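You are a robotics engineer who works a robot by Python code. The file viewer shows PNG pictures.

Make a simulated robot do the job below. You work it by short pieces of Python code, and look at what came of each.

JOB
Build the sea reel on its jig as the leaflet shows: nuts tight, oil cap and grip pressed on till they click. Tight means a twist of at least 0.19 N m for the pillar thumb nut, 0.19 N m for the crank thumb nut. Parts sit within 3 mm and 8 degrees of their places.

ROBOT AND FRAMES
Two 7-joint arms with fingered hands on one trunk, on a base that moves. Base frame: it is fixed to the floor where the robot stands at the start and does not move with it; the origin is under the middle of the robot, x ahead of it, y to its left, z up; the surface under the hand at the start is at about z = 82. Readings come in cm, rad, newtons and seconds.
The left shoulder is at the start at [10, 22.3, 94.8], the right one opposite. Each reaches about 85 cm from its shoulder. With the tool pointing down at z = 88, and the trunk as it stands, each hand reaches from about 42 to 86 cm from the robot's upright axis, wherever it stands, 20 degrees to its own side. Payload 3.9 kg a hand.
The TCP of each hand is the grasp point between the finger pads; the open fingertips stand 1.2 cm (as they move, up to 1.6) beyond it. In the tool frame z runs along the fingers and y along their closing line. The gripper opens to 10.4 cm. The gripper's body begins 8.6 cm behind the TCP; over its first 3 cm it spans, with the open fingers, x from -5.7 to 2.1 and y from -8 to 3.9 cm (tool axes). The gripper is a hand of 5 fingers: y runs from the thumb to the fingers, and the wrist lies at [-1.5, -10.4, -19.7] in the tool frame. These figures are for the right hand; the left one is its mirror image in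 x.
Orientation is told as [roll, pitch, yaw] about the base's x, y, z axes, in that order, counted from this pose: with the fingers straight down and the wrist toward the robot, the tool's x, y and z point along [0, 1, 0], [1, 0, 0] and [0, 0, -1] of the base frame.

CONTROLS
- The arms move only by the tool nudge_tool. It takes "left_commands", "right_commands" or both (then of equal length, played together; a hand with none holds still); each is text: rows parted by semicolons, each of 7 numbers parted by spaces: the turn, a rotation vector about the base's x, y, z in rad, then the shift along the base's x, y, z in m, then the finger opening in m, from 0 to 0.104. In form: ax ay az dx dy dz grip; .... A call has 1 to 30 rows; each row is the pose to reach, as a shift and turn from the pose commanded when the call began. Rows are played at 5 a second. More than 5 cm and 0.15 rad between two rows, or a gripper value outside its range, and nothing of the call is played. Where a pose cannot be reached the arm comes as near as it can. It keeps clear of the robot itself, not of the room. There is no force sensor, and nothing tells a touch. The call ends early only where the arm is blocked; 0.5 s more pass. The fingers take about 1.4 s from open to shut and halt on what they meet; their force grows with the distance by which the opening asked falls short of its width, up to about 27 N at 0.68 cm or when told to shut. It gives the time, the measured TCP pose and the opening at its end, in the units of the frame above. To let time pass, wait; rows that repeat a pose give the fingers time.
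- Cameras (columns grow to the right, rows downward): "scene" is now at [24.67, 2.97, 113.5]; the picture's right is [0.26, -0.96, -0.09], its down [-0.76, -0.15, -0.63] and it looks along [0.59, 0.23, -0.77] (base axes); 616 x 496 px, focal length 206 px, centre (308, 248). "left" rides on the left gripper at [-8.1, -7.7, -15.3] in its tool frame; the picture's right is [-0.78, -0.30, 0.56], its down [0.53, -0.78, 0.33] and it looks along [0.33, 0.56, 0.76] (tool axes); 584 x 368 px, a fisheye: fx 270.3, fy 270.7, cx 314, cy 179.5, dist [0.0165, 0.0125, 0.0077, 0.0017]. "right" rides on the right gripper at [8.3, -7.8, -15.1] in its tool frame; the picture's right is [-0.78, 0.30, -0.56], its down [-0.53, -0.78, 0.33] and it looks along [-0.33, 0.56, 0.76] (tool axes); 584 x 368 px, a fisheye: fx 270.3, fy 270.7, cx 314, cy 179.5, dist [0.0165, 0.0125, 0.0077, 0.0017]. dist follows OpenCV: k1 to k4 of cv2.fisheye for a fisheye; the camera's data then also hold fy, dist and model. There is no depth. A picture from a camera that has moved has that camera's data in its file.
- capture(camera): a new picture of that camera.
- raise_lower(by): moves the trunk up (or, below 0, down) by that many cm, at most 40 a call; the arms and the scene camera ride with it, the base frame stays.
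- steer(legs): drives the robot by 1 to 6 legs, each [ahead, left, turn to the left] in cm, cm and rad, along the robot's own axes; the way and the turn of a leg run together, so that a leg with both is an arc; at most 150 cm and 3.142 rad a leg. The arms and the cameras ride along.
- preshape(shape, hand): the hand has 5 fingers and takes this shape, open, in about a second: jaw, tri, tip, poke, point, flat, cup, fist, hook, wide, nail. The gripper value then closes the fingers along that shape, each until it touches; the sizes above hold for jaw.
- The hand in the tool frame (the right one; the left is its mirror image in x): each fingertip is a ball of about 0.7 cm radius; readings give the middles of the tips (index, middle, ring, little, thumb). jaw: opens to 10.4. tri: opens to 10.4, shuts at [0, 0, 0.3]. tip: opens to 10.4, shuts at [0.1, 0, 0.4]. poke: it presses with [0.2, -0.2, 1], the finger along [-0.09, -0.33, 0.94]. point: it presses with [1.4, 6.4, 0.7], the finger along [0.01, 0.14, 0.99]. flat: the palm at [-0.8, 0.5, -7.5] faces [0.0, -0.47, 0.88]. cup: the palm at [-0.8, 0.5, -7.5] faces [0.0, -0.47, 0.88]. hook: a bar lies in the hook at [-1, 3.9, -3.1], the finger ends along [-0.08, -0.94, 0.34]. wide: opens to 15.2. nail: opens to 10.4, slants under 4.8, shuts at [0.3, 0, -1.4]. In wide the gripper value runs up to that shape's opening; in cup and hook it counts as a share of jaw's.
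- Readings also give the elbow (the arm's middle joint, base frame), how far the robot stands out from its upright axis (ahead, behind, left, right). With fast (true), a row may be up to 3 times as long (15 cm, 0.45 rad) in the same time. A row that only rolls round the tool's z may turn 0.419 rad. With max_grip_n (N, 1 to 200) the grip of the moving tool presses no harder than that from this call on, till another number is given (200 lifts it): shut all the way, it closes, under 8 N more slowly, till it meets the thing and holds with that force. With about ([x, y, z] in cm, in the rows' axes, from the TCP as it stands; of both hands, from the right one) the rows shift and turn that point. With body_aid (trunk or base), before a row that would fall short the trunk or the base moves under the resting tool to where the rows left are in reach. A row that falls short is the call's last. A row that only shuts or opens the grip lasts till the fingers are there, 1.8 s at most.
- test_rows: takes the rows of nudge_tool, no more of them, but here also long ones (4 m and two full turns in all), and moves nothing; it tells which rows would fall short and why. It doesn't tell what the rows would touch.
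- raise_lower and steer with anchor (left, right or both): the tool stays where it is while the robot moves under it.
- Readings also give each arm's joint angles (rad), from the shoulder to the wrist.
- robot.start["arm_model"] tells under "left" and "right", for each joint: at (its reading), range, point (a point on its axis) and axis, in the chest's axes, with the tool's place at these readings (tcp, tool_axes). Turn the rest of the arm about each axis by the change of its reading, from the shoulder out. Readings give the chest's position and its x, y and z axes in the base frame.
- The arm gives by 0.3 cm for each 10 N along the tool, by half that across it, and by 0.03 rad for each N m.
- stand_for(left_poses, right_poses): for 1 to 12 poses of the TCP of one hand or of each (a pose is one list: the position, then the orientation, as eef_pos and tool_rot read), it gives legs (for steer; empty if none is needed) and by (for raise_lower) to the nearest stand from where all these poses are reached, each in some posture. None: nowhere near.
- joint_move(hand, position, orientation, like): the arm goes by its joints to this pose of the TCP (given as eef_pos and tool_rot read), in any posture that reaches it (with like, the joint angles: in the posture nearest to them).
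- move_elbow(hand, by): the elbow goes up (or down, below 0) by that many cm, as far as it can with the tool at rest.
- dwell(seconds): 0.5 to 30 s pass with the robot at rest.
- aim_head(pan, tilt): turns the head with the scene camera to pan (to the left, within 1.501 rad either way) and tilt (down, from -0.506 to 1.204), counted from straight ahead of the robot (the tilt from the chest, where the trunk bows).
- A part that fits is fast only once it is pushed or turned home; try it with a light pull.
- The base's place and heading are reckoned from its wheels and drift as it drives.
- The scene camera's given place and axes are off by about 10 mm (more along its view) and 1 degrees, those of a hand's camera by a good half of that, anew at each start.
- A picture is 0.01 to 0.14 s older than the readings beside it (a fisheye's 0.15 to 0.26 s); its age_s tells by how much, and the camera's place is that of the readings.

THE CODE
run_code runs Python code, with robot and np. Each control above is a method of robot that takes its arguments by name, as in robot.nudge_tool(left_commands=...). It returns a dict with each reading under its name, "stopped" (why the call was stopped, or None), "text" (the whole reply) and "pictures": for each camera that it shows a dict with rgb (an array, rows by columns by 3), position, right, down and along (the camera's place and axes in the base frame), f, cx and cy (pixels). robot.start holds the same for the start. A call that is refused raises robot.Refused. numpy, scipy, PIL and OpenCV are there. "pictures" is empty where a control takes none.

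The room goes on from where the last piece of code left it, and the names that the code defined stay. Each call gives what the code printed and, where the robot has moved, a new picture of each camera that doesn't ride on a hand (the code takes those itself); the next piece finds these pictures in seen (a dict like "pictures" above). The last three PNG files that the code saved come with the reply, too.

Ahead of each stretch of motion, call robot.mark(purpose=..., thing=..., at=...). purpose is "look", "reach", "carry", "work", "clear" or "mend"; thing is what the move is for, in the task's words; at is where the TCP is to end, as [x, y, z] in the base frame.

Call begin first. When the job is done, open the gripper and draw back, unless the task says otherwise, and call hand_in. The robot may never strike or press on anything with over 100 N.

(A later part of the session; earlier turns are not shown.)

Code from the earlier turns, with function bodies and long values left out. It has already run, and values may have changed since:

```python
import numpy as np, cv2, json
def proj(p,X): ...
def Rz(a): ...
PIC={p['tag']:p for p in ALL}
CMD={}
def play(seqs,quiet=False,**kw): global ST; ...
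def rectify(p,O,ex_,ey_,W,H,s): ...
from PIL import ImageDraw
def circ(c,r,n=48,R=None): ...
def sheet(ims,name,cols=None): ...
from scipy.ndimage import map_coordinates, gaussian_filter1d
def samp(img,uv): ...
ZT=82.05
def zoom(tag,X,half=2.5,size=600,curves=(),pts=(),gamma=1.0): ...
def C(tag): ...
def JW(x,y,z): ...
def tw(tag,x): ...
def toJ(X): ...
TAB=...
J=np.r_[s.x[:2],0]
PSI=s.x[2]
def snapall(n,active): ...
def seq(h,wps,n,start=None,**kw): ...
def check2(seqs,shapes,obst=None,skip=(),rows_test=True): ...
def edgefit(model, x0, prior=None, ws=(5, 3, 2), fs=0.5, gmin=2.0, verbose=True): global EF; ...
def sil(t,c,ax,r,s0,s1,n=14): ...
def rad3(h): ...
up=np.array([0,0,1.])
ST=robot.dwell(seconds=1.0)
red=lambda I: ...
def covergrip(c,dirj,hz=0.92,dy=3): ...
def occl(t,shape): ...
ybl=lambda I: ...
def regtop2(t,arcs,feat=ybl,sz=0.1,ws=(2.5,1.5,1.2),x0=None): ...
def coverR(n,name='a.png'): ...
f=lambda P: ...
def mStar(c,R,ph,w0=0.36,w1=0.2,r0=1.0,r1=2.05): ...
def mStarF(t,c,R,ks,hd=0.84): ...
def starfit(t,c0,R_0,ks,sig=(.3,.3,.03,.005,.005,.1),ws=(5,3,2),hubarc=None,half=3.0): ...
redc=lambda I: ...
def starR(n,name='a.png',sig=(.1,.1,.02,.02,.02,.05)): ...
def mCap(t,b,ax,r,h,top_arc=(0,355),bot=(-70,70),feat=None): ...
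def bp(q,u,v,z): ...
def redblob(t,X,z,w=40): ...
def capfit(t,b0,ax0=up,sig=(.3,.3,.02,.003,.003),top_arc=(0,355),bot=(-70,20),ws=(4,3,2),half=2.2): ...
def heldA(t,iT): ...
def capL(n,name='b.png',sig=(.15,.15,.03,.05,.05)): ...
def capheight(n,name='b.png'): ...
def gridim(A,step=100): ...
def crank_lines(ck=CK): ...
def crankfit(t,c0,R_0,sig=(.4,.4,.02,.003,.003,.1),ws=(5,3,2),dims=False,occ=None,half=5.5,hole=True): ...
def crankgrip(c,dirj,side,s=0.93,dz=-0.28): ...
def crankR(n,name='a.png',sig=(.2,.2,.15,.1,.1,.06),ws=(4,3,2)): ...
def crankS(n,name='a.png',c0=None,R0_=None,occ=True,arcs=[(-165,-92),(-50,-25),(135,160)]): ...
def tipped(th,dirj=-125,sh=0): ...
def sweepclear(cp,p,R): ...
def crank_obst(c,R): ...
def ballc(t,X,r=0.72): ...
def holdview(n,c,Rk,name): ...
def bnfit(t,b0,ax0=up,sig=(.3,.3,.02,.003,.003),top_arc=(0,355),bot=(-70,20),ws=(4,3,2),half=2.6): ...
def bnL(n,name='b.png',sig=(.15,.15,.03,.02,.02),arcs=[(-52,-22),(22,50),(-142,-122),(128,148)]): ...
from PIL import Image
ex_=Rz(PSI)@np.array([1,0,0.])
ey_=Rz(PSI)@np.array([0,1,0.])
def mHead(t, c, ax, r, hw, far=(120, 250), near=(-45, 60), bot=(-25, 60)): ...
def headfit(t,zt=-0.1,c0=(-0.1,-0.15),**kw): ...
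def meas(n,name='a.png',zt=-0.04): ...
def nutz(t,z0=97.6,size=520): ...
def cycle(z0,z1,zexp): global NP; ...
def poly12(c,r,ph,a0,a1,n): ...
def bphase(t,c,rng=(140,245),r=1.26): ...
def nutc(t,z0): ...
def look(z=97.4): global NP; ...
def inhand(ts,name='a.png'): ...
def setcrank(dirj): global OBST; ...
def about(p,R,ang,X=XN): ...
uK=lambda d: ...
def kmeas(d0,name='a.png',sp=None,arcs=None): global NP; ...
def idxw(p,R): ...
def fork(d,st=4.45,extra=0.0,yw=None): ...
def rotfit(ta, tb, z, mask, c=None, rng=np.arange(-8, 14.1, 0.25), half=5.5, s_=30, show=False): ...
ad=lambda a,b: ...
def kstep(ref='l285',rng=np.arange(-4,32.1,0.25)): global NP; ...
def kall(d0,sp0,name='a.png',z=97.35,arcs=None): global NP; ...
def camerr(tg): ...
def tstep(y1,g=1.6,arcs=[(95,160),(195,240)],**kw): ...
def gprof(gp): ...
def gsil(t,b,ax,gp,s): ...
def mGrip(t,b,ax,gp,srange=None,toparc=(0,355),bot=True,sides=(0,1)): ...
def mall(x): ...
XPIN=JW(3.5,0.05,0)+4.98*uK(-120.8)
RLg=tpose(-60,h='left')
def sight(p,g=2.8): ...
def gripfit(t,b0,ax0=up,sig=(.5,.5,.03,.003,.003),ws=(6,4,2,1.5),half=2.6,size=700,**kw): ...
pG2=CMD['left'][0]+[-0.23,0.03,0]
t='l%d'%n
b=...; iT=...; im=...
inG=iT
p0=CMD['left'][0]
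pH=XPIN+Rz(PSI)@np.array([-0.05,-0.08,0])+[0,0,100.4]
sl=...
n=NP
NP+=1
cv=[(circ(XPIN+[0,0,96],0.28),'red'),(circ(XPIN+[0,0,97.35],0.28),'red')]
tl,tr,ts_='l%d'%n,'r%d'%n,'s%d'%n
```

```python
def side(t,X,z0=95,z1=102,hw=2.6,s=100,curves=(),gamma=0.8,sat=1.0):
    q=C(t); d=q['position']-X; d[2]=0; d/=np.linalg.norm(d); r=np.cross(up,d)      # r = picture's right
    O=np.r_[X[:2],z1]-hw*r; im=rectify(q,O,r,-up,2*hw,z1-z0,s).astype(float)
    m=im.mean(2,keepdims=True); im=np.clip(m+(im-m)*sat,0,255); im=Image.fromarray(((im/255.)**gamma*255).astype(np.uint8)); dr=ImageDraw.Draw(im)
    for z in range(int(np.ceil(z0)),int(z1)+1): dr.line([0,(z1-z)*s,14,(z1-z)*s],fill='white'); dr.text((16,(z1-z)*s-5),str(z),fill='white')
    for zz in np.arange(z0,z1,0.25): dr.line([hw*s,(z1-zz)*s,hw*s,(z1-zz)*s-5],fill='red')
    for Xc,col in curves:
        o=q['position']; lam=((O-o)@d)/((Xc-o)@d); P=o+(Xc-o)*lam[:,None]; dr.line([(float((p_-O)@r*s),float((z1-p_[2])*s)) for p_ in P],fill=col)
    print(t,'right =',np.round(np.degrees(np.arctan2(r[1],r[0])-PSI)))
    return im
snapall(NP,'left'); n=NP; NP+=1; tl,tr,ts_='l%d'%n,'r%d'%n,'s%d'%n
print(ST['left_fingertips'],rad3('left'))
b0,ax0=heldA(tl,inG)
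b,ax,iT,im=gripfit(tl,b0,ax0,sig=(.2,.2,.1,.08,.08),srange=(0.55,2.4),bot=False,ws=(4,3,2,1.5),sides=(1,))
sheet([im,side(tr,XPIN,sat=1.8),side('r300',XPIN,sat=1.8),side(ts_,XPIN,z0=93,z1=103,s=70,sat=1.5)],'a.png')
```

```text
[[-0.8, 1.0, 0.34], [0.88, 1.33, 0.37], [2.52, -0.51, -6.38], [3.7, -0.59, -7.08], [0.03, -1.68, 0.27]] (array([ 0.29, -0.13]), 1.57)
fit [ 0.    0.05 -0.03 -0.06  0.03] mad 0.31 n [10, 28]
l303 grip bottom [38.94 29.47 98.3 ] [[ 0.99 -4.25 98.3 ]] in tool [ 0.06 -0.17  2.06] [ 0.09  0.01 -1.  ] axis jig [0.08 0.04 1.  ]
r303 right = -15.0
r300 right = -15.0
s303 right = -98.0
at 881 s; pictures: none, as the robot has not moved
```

View /workdir/runs/start0/a.png

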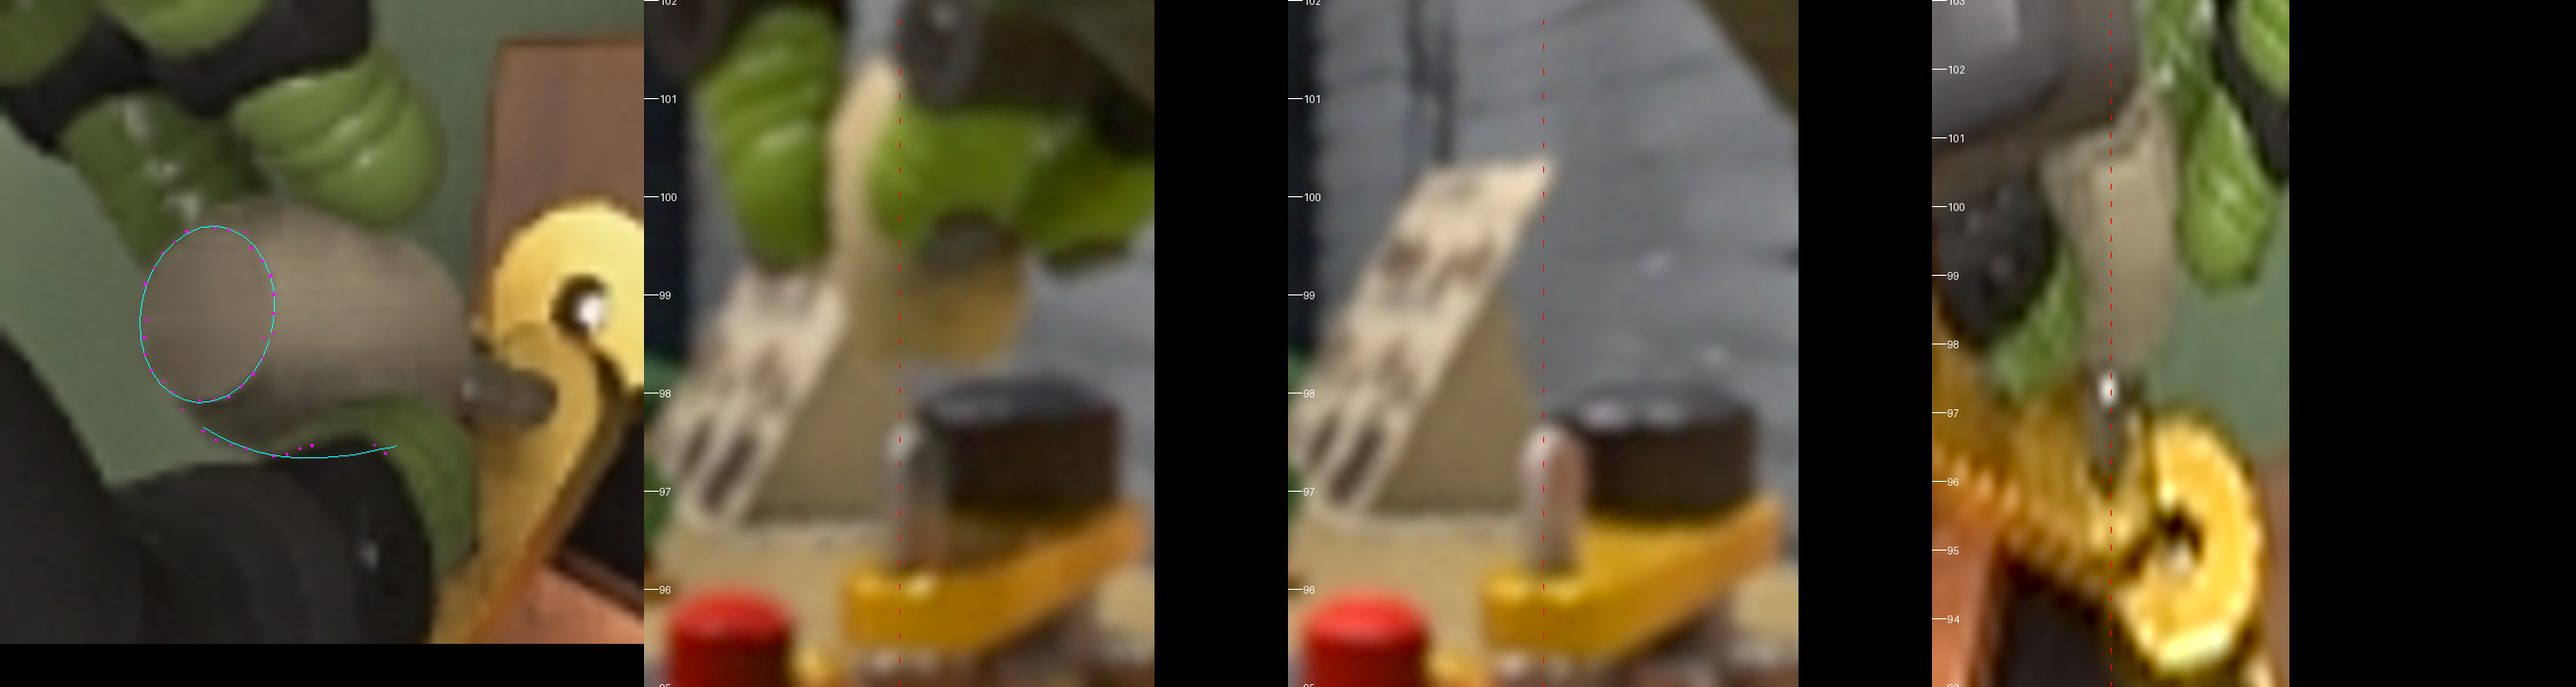

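```python
def latdir(t,X):
    d=C(t)['position']-X; d[2]=0; d/=np.linalg.norm(d); return np.cross(up,d)
def pinlat(t,z=(96.3,97.3),x0=0.0,r=0.29):
    rt=latdir(t,XPIN); m=lambda x:[(t,L,None,0) for L in sil(t,XPIN+x[0]*rt,up,x[1],z[0],z[1],10)]
    x=edgefit(m,[x0,r],prior=lambda x:[(x[0]-x0)/.3,(x[1]-r)/.03],ws=(2,1.5),gmin=0.5); return x,m
def profile(t,X,z0,z1,hw=1.8):
    rt=latdir(t,X); xs=np.linspace(-hw,hw,181); q=C(t)
    return xs,np.mean([samp(q['rgb'],proj(q,np.r_[X[:2],z]+xs[:,None]*rt)[None])[0].astype(float) for z in np.linspace(z0,z1,7)],0)
def edges(t,X,z0,z1,k=4,hw=1.8):
    xs,I=profile(t,X,z0,z1,hw); G=np.linalg.norm(np.gradient(gaussian_filter1d(I,2,axis=0),axis=0),axis=1)
    j=[i for i in range(2,len(G)-2) if G[i]>=G[i-1] and G[i]>G[i+1]]; j=sorted(sorted(j,key=lambda i:-G[i])[:k]); return [(round(float(xs[i]),2),round(float(G[i]),1)) for i in j]
for t_,zz in [('r300',(96.3,96.55)),('r300',(96.9,97.3)),(tr,(96.3,96.55)),(tr,(96.9,97.3)),(tr,(95.6,95.9)),(tr,(98.5,98.7)),(tr,(98.9,99.15)),(tr,(99.9,100.5))]: print(t_,zz,edges(t_,XPIN,*zz))
for zz in [(96.2,96.6),(96.7,97.1),(98.6,99.0),(99.3,99.7),(100.3,100.6),(101.1,101.3)]: print(tl,zz,edges(tl,XPIN,*zz))
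sheet([side(tl,XPIN,z0=94.5,z1=102.8,s=100,sat=1.6,gamma=0.7),side(tr,XPIN,z0=94.5,z1=102.8,sat=2.2,gamma=0.7)],'a.png')
```

```text
r300 (96.3, 96.55) [(-0.14, 5.5), (0.32, 7.8), (1.4, 1.7), (1.62, 1.9)]
r300 (96.9, 97.3) [(-1.6, 4.2), (-0.2, 8.0), (0.04, 8.6), (0.42, 10.9)]
r303 (96.3, 96.55) [(-0.42, 2.8), (-0.04, 4.9), (0.5, 3.4), (1.28, 4.5)]
r303 (96.9, 97.3) [(-1.66, 6.0), (-1.4, 3.7), (0.08, 6.8), (0.48, 4.9)]
r303 (95.6, 95.9) [(-1.06, 5.8), (-0.6, 6.6), (0.32, 1.8), (1.44, 3.4)]
r303 (98.5, 98.7) [(-1.74, 9.0), (-1.38, 2.0), (-1.18, 2.0), (-0.62, 12.1)]
r303 (98.9, 99.15) [(-1.7, 11.7), (-1.46, 6.9), (-0.82, 8.3), (-0.58, 8.9)]
r303 (99.9, 100.5) [(-1.12, 2.4), (-0.94, 2.6), (-0.68, 15.9), (-0.32, 8.2)]
l303 (96.2, 96.6) [(-1.64, 3.8), (0.06, 17.5), (0.54, 12.1), (1.66, 23.8)]
l303 (96.7, 97.1) [(0.08, 10.1), (0.36, 6.4), (1.4, 12.7), (1.46, 12.5)]
l303 (98.6, 99.0) [(-0.88, 8.0), (-0.44, 6.4), (-0.02, 2.6), (0.9, 6.8)]
l303 (99.3, 99.7) [(-0.96, 6.8), (-0.54, 4.7), (-0.14, 3.9), (0.88, 7.5)]
l303 (100.3, 100.6) [(-1.24, 11.4), (-1.1, 5.6), (0.9, 8.7), (1.72, 4.9)]
l303 (101.1, 101.3) [(-1.3, 13.6), (-1.02, 7.0), (-0.78, 11.5), (0.88, 7.0)]
l303 right = -99.0
r303 right = -15.0
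at 881 s; pictures: a.png
```

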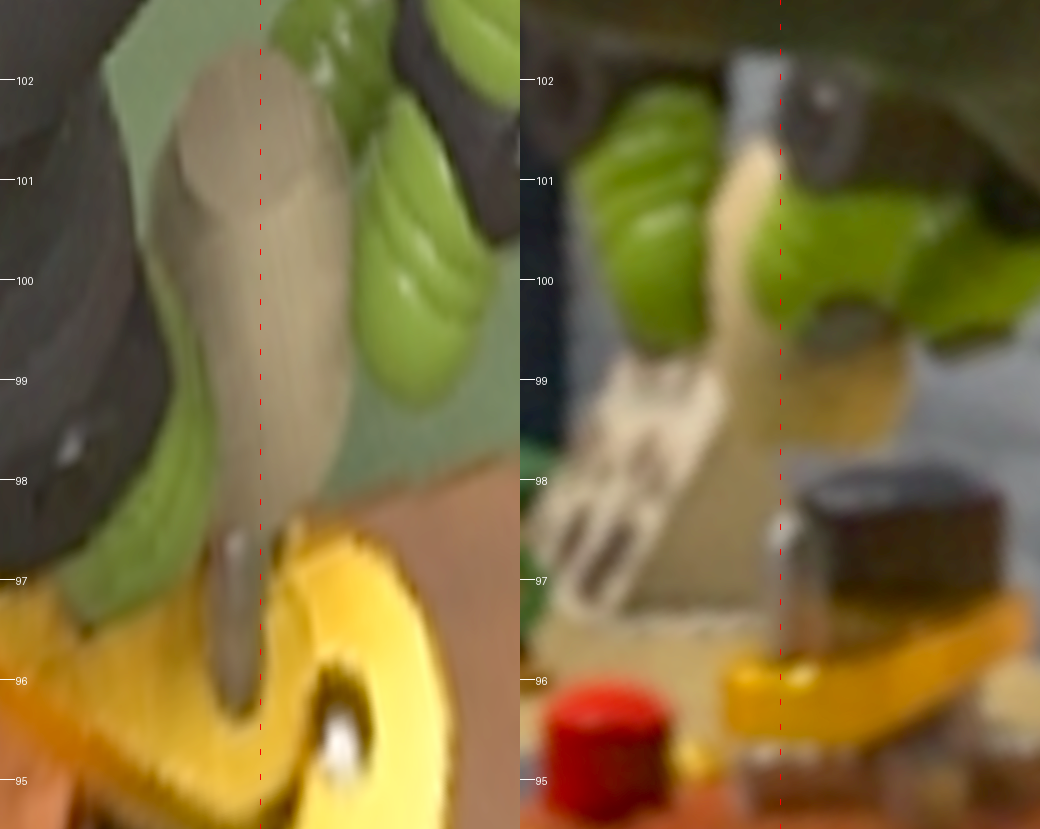

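View /workdir/runs/start0/a.png

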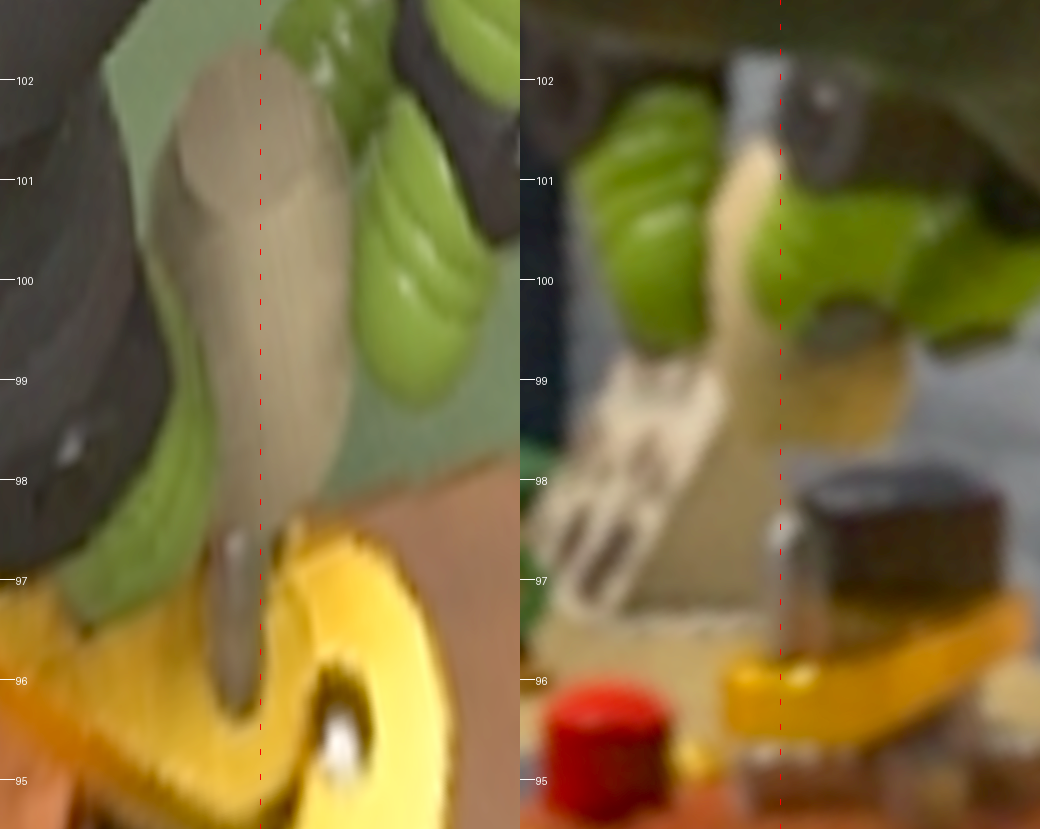

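```python
p0=CMD['left'][0]; p1=p0-0.14*ex_+0.15*ey_
robot.mark(purpose='carry',thing='grip',at=[float(v) for v in p1-[0,0,1.05]])
play({'left':[(p1-[0,0,dz],RLg,0) for dz in (0.15,0.42,0.65,0.87,1.05,1.05)]})
def gview(name='a.png'):
    global NP
    snapall(NP,'left'); n=NP; NP+=1; tl,tr='l%d'%n,'r%d'%n
    print(np.array(ST['left_fingertips'])[[0,1,4]].tolist(),ST['left_finger_gap'],rad3('left')); camerr(tl)
    sheet([side(tl,XPIN,z0=94.5,z1=102,s=100,sat=1.6,gamma=0.7),side(tr,XPIN,z0=94.5,z1=102,sat=2.0,gamma=0.7),zoom(tl,tw(tl,np.array([0,0,1.0])),3,750,gamma=0.7)],name)
    return tl,tr
tl,tr=gview()
```

```text
left t=883.0 pos [38.83 29.42 99.39] err [ 0.13 -0.1   0.04] rerr [ 0.01 -0.29 -0.02] gap 1.31
[[-0.93, 0.95, 0.44], [0.88, 1.33, 0.37], [0.03, -1.68, 0.27]] 1.31 (array([ 0.24, -0.11]), 1.58)
l304 [ 0.06 -0.17  0.05] [ 0.1  -0.17 -0.11]
l304 right = -99.0
r304 right = -15.0
at 883 s; pictures: scene, a.png
```

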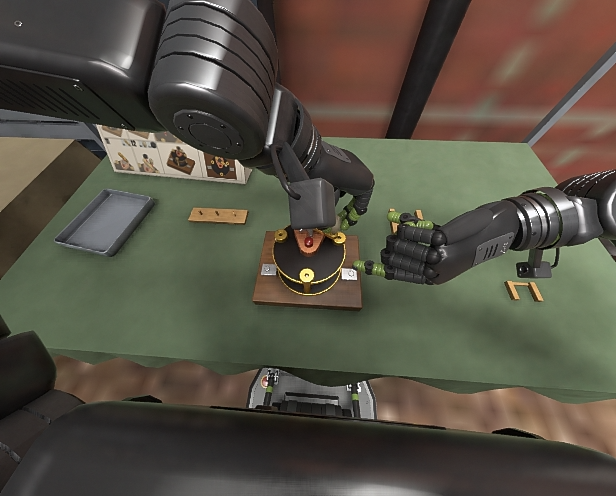

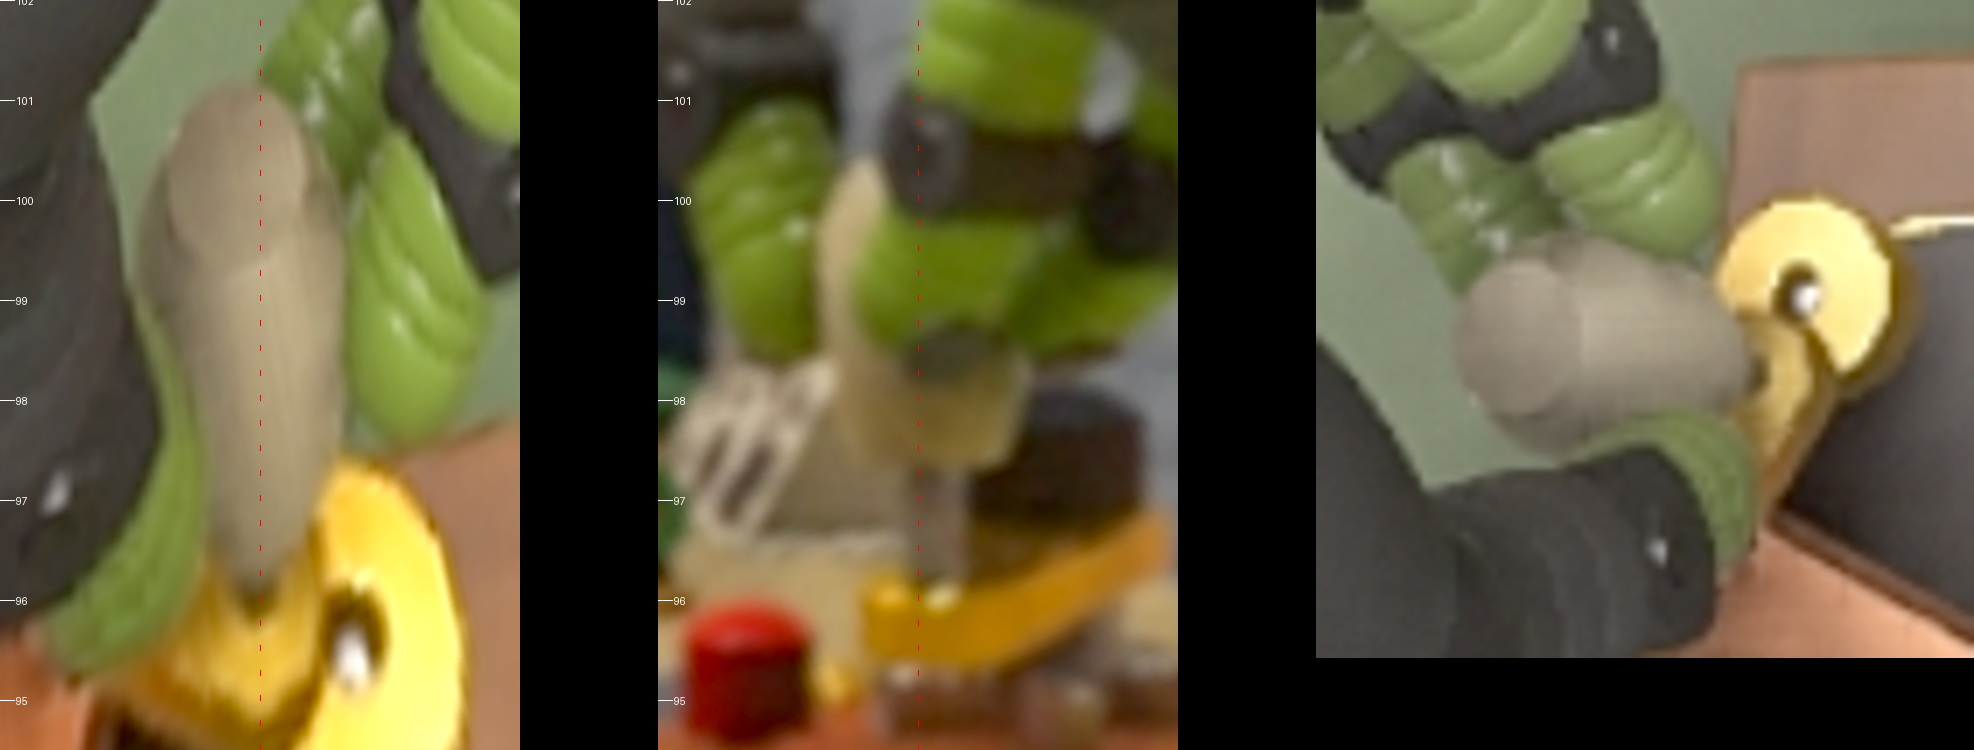

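```python
p0=CMD['left'][0]; p1=p0+0.05*ex_-0.12*ey_
robot.mark(purpose='carry',thing='grip',at=[float(v) for v in p1-[0,0,0.75]])
play({'left':[(p1-[0,0,dz],RLg,0) for dz in (0.1,0.32,0.55,0.75,0.75)]})
tl,tr=gview()
```

```text
left t=884.3 pos [38.76 29.25 98.52] err [-0.   -0.16 -0.08] rerr [ 0.01 -0.29 -0.02] gap 1.37
[[-0.93, 0.95, 0.44], [0.88, 1.33, 0.37], [0.03, -1.68, 0.27]] 1.37 (array([ 0.24, -0.11]), 1.58)
l305 [-0.02 -0.12 -0.15] [ 0.14  0.01 -0.09]
l305 right = -99.0
r305 right = -15.0
at 884 s; pictures: scene, a.png
```

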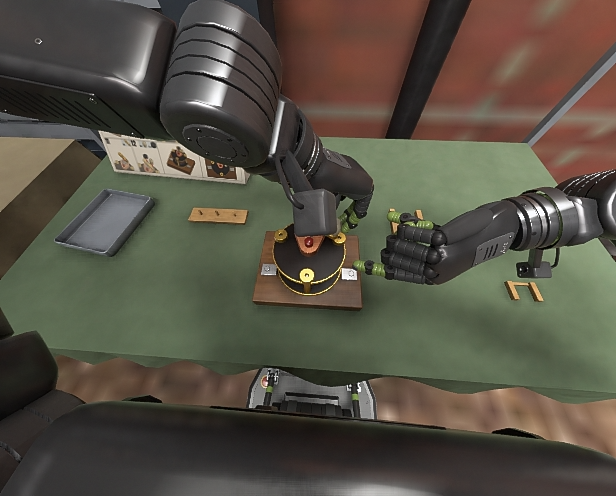

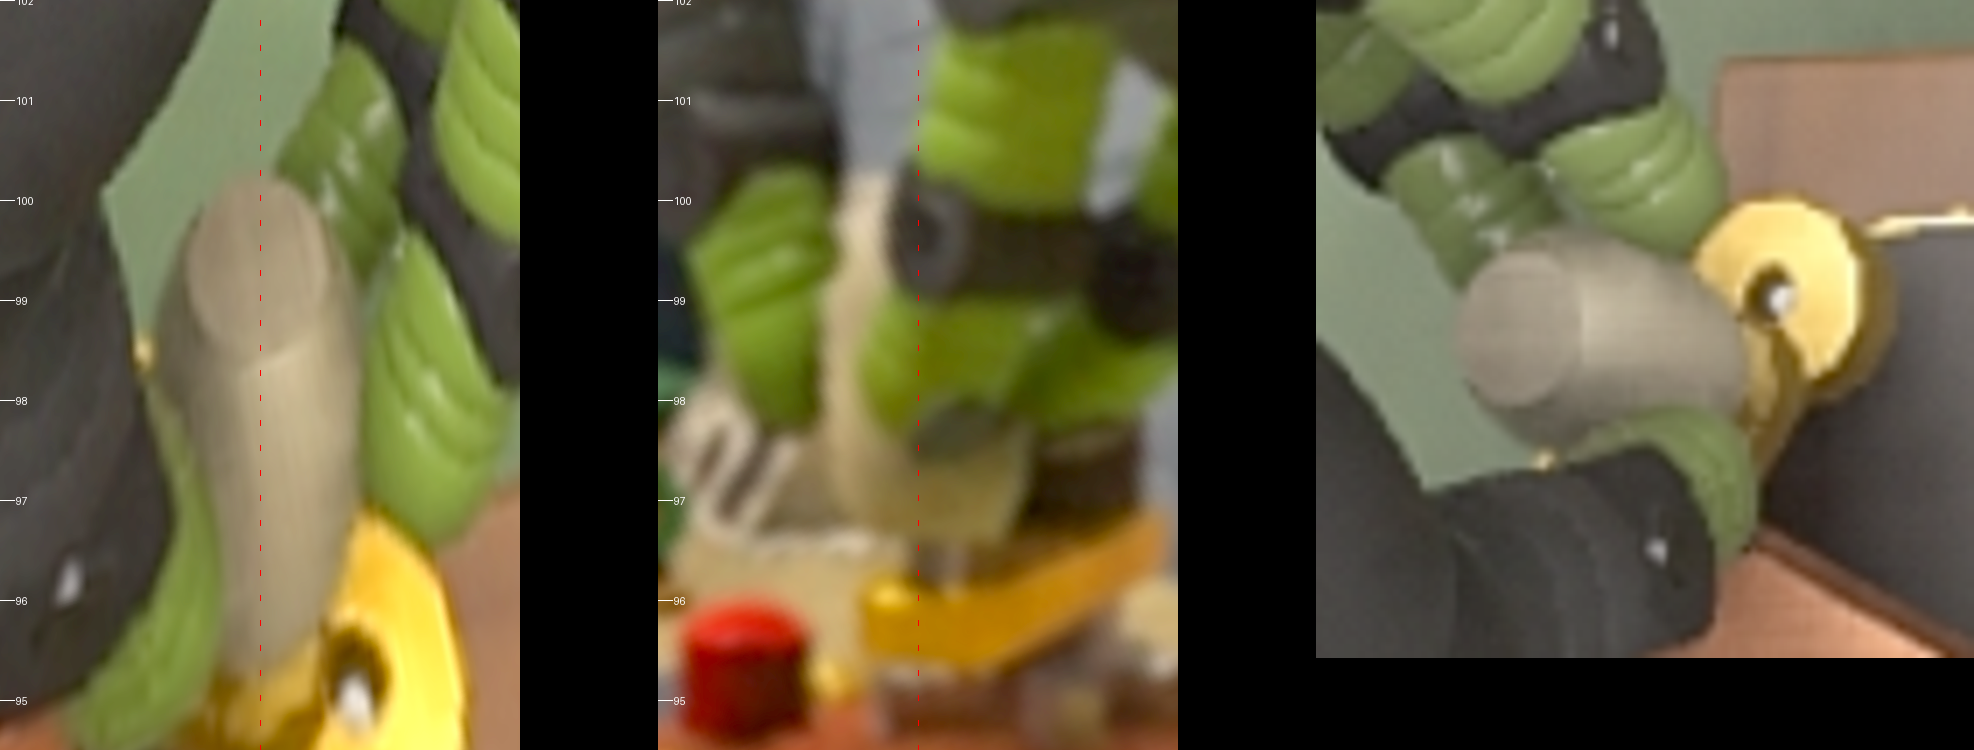

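```python
p0=CMD['left'][0]
robot.mark(purpose='work',thing='grip',at=[float(v) for v in p0-[0,0,0.65]])
play({'left':[(p0-[0,0,dz],RLg,0) for dz in (0.1,0.25,0.4,0.55,0.65,0.65)]},max_grip_n=15)
tl,tr=gview()
```

```text
left t=885.6 pos [38.88 29.37 98.14] err [ 0.12 -0.04  0.19] rerr [-0.03 -0.32 -0.02] gap 1.31
[[-0.78, 0.94, 0.42], [0.86, 1.3, 0.36], [-0.05, -1.53, 0.27]] 1.31 (array([ 0.3 , -0.08]), 1.49)
l306 [ 0.02 -0.05  0.25] [ 0.16 -0.32 -0.09]
l306 right = -99.0
r306 right = -15.0
at 886 s; pictures: scene, a.png
```

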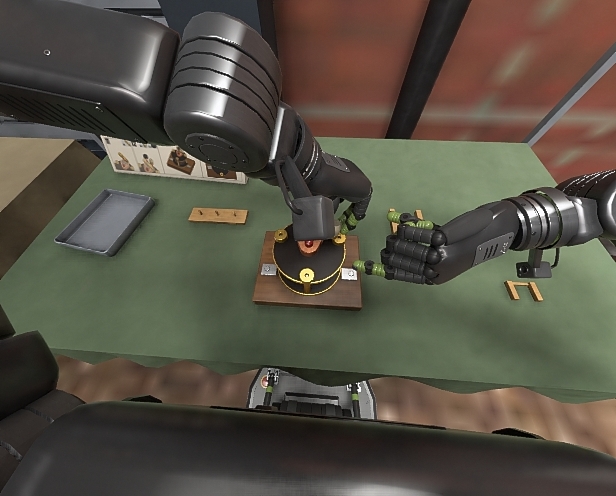

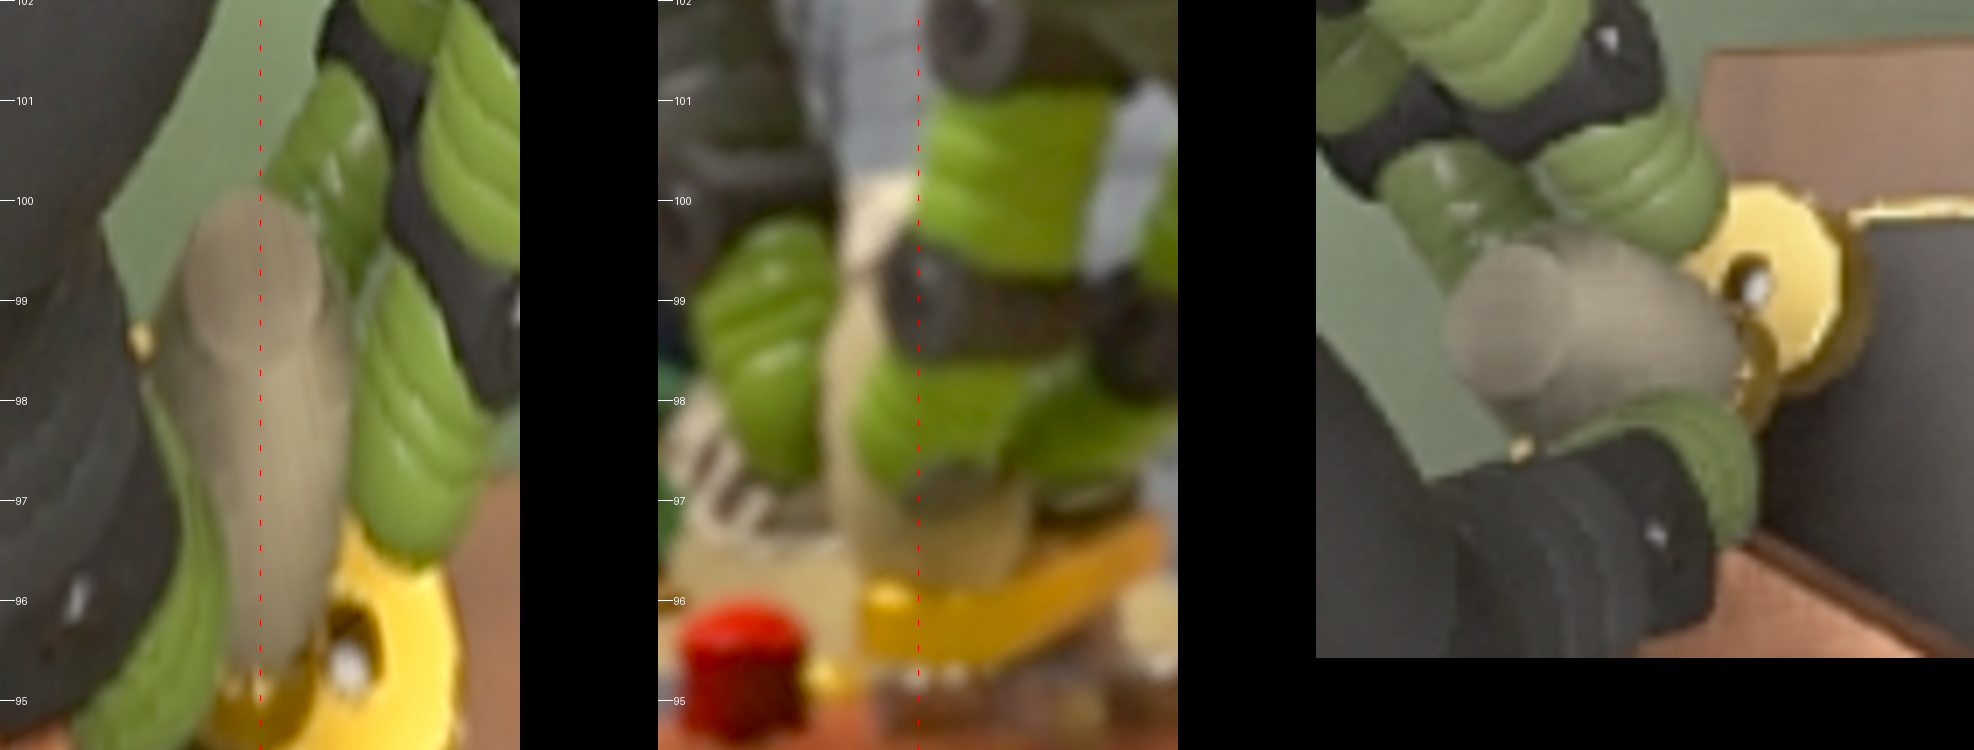

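```python
pS=CMD['left'][0].copy()
robot.mark(purpose='work',thing='grip',at=[float(v) for v in pS-[0,0,0.6]])
play({'left':[(pS-[0,0,dz],RLg,0) for dz in (0.12,0.27,0.42,0.53,0.6,0.6)]},max_grip_n=18)
tl,tr=gview()
```

```text
left t=886.9 pos [38.83 29.41 98.03] err [0.07 0.   0.68] rerr [ 0.   -0.37 -0.14] gap 1.23
[[-0.9, 0.8, 0.37], [0.86, 1.3, 0.36], [-0.05, -1.53, 0.27]] 1.23 (array([ 0.3 , -0.08]), 1.49)
l307 [ 0.19 -0.06  0.64] [ 0.01 -0.48 -0.04]
l307 right = -99.0
r307 right = -15.0
at 887 s; pictures: scene, a.png
```

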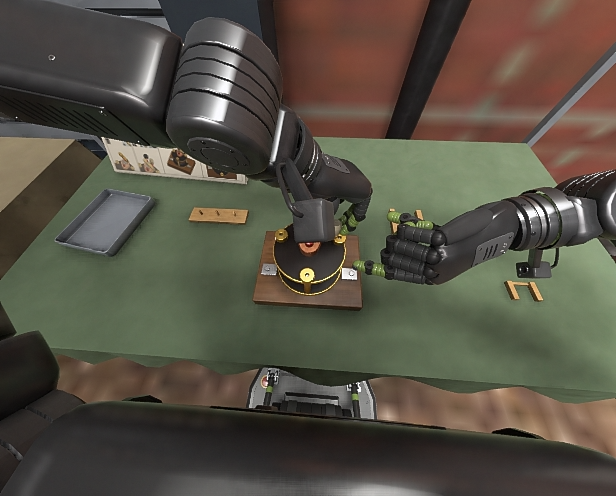

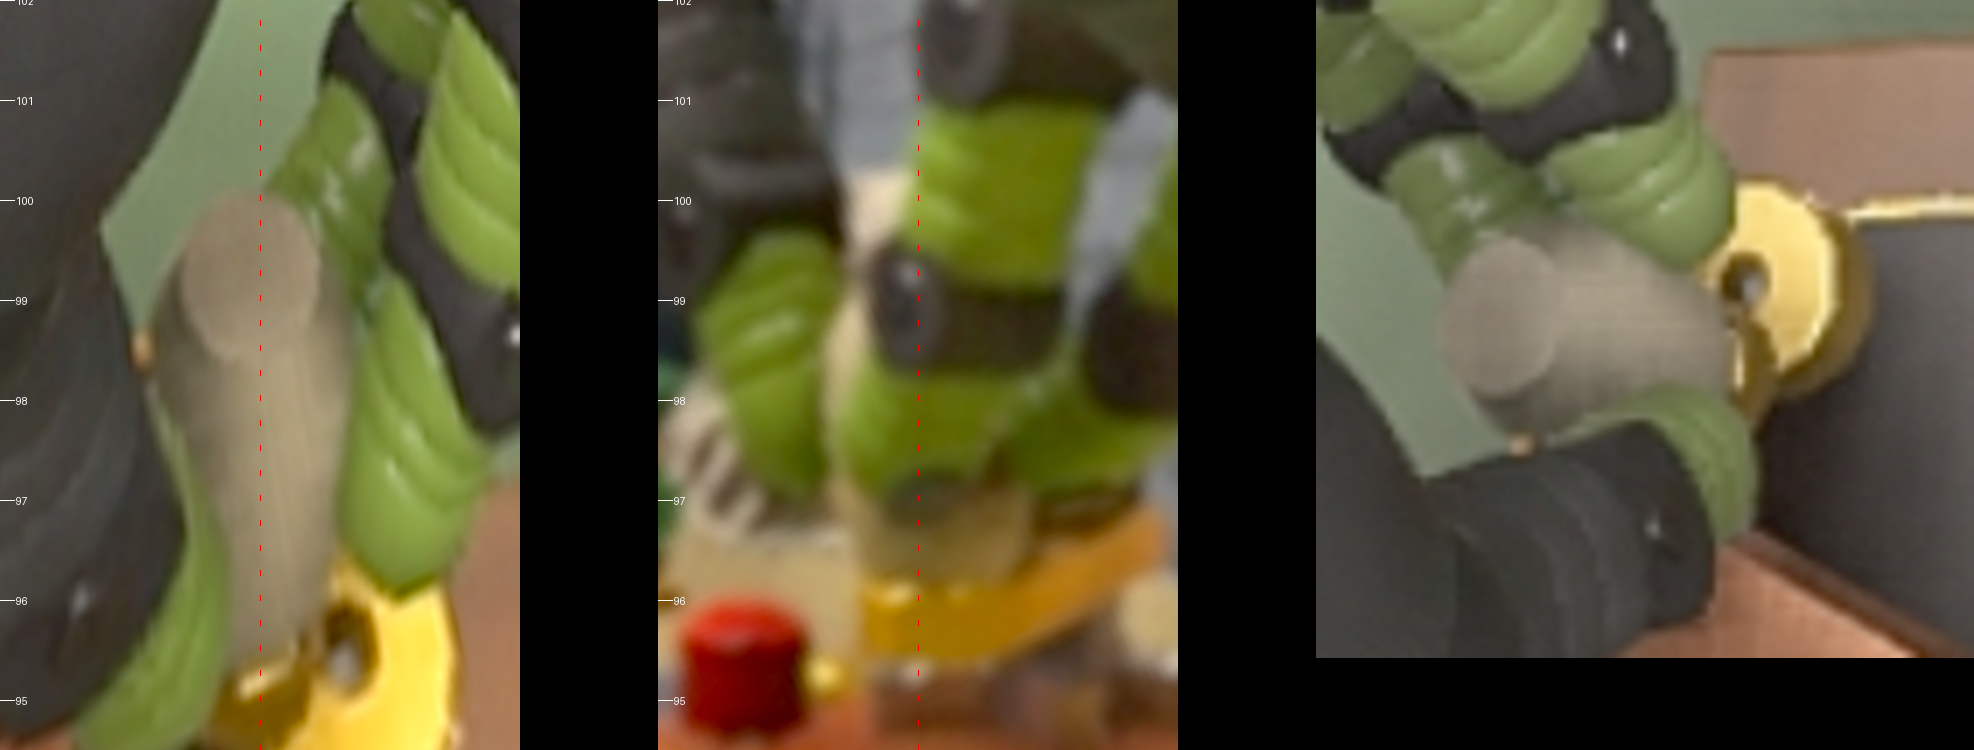

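```python
pZ=CMD['left'][0]+[0,0,0.68]
robot.mark(purpose='work',thing='grip',at=[float(v) for v in pZ+[0,0,0.45]])
play({'left':[(pZ-[0,0,0.3],RLg,0),(pZ,RLg,0)]},quiet=True)
play({'left':[(pZ+[0,0,dz],RLg,0) for dz in (0,0.15,0.3,0.45,0.45)]},max_grip_n=4)
tl,tr=gview()
```

```text
left t=888.9 pos [38.9  29.2  98.35] err [ 0.14 -0.21 -0.13] rerr [ 0.08 -0.01 -0.08] gap 1.32
[[-0.87, 1.1, 0.44], [0.81, 1.33, 0.49], [0.05, -1.66, 0.27]] 1.32 (array([ 0.15, -0.09]), 1.57)
l308 [ 0.16 -0.13 -0.2 ] [ 0.18 -0.08  0.03]
l308 right = -98.0
r308 right = -15.0
at 889 s; pictures: scene, a.png
```

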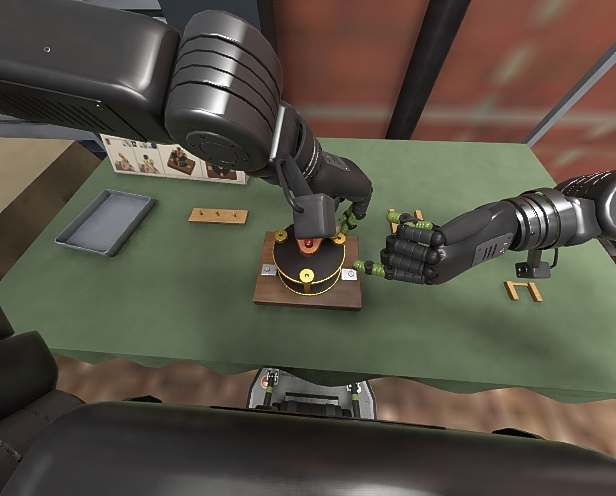

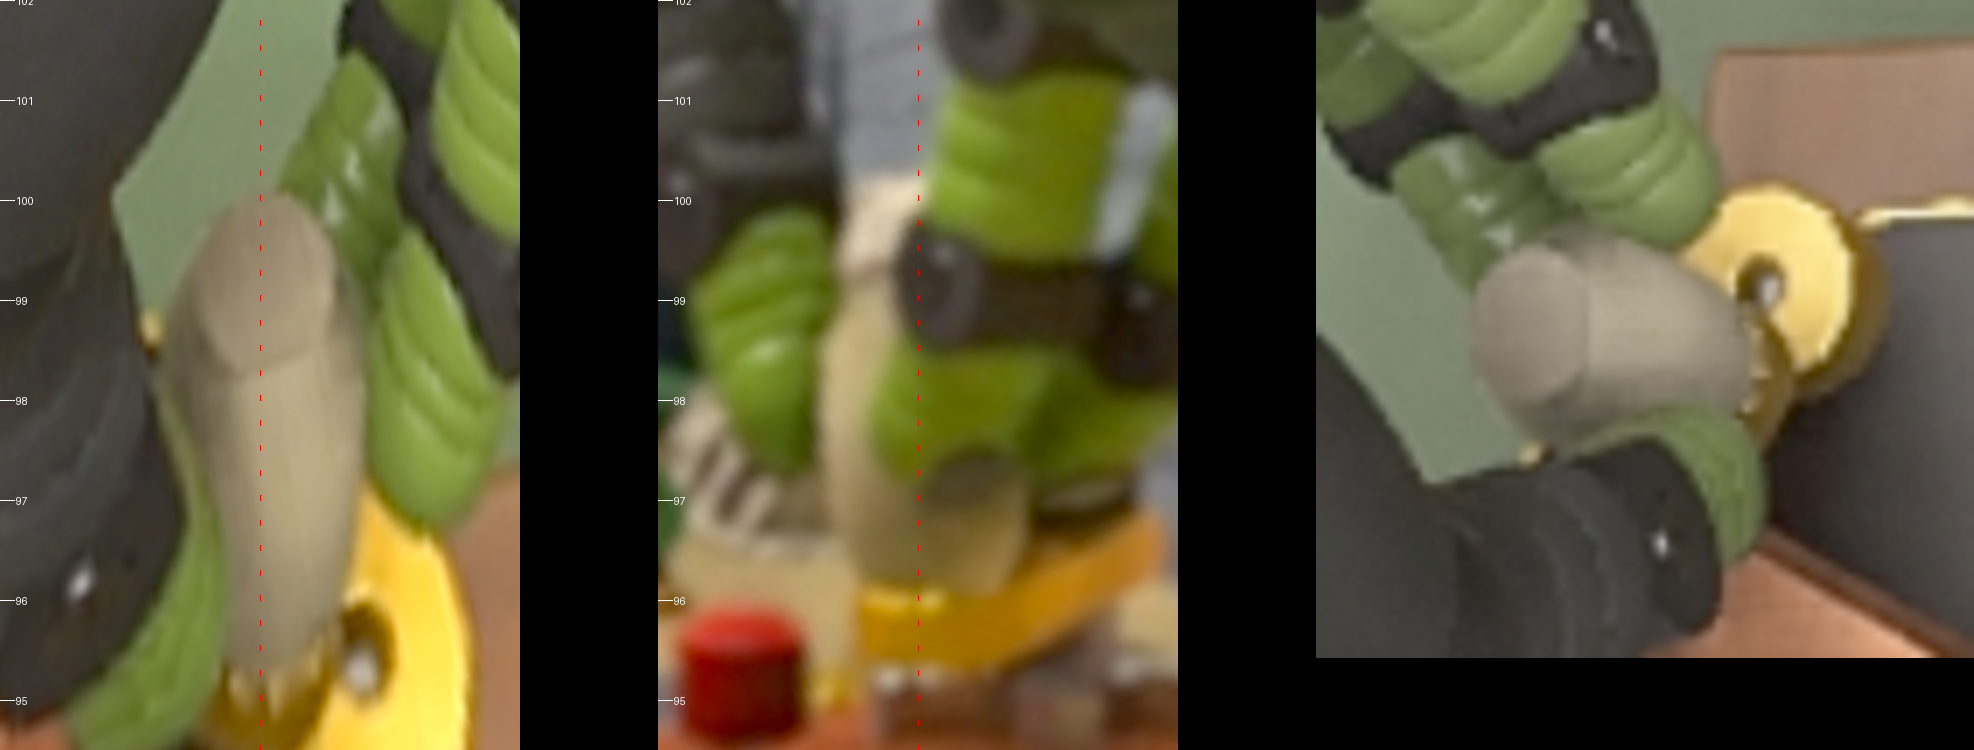

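```python
p0=CMD['left'][0]
play({'left':[(p0+[0,0,dz],RLg,0) for dz in (0.15,0.3,0.35,0.35)]})
tl,tr=gview()
```

```text
left t=889.8 pos [38.94 29.33 98.69] err [ 0.18 -0.08 -0.14] rerr [ 0.08 -0.01 -0.08] gap 1.32
[[-0.87, 1.1, 0.44], [0.81, 1.4, 0.4], [0.05, -1.66, 0.27]] 1.32 (array([ 0.21, -0.07]), 1.59)
l309 [ 0.1  -0.06 -0.15] [ 0.16 -0.04 -0.11]
l309 right = -99.0
r309 right = -15.0
at 890 s; pictures: scene, a.png
```

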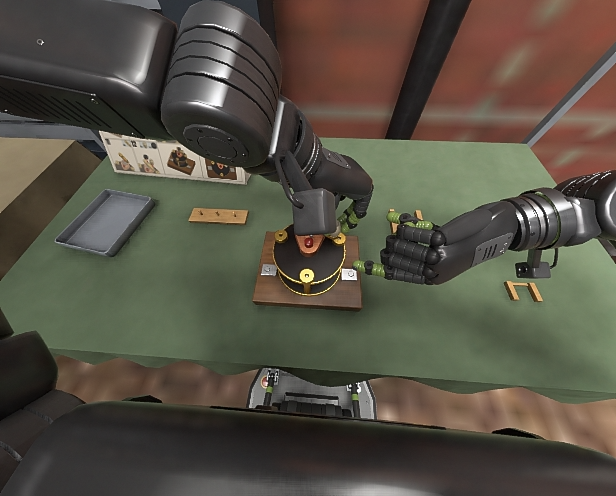

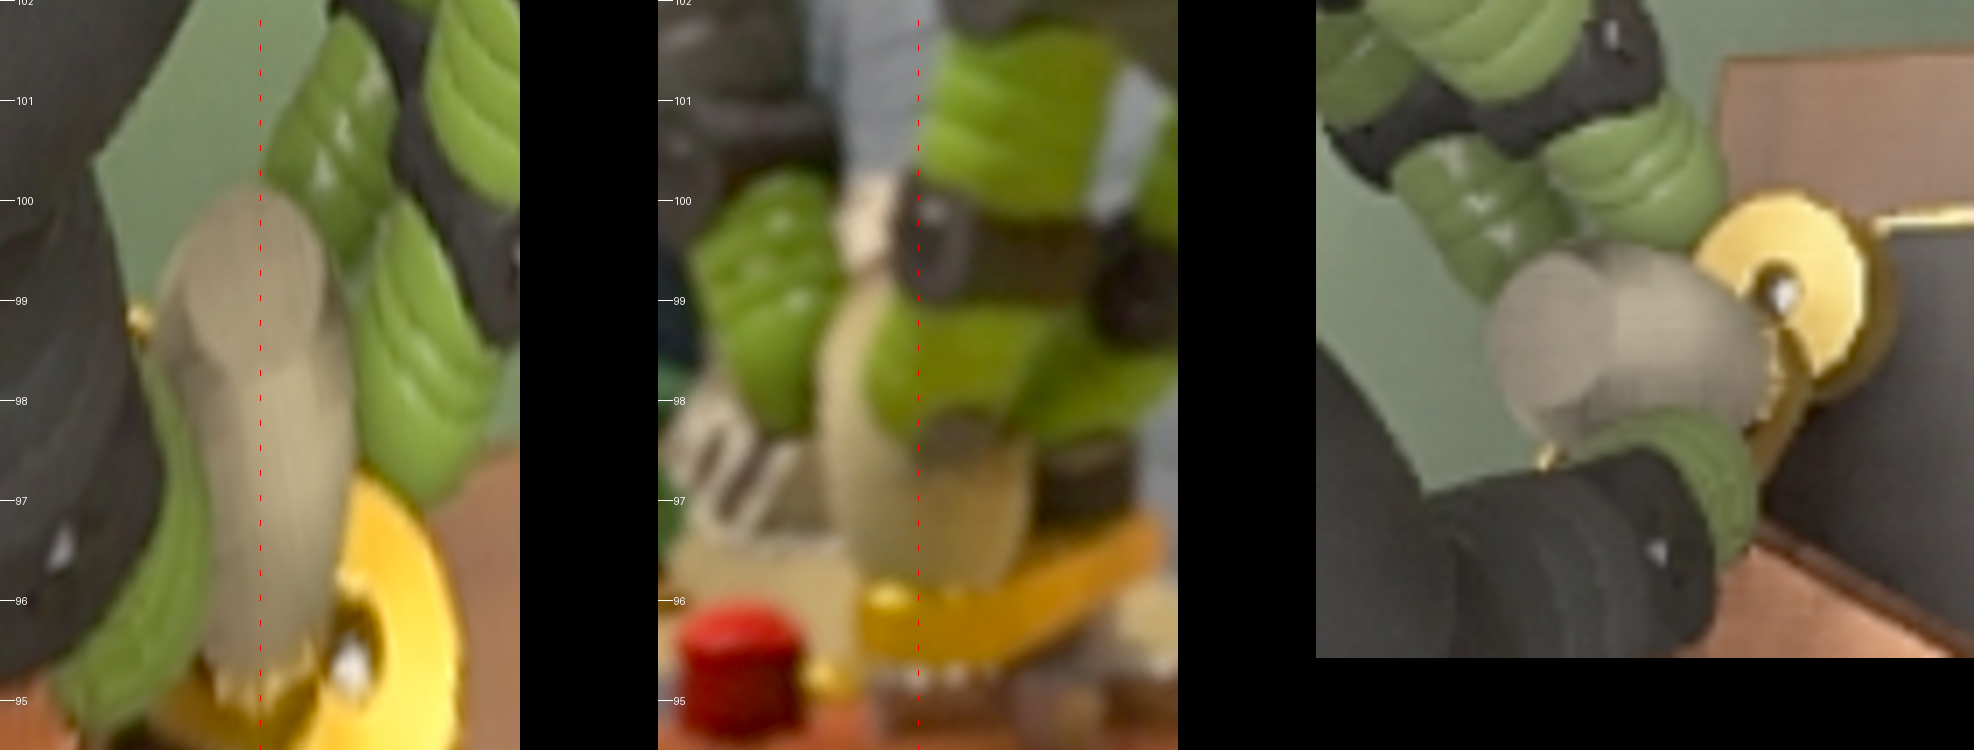

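```python
p0=CMD['left'][0]; pUp=p0+[0,0,6.5]
robot.mark(purpose='clear',thing='grip',at=[float(v) for v in pUp])
sl=[(p0,RLg,3.2),(p0+[0,0,0.5],RLg,3.8)]; sl+=seq('left',[(p0+[0,0,3],RLg,4.5),(pUp,RLg,7)],4,start=sl[-1],v=2.2)
play({'left':sl+[sl[-1]]},max_grip_n=20)
snapall(NP,'left'); NP+=1; snapall(NP,'left'); n=NP; NP+=1; tl,tr,ts_='l%d'%n,'r%d'%n,'s%d'%n
regtop2(tl,[(95,160),(195,240)],feat=redc,ws=(6,3,1.5))
ck,Rk,iT_,im1=crankfit(tl,JW(3.58,0.07,96.0),Rz(PSI+np.radians(-121)),sig=(.12,.12,.05,.02,.02,.1),ws=(4,3,2,1.5),occ=occl(tl,'tri'),half=6,hole=False)
c=nutc(tl,97.35); print('nut',toJ(c),bphase(tl,c))
sheet([zoom(tl,J+[0,0,93],10,950,gamma=0.8),im1],'a.png')
sheet([side(tr,J,z0=82,z1=101,hw=10,s=50,gamma=0.75),zoom(ts_,J+[0,0,91],12,900)],'b.png')
```

```text
left t=892.6 pos [ 38.72  29.27 105.31] err [-0.04 -0.14 -0.02] rerr [ 0.08 -0.01 -0.08] gap 7.09
fit [ 0.05 -0.07 -0.04] mad 0.14 n [26, 18]
fit [ 0.01 -0.17  0.    0.   -0.   -0.01] mad 0.22 n [15, 9, 15]
l311 hole [40.8  33.98 96.  ] [[ 3.56 -0.1  96.  ]] dir -121.3 axis [-0. -0.  1.] [ 4.53 -2.38  9.27]
nut [[ 3.59 -0.08 97.35]] (16.1, 0.041)
r311 right = -11.0
at 893 s; pictures: scene, a.png, b.png
```

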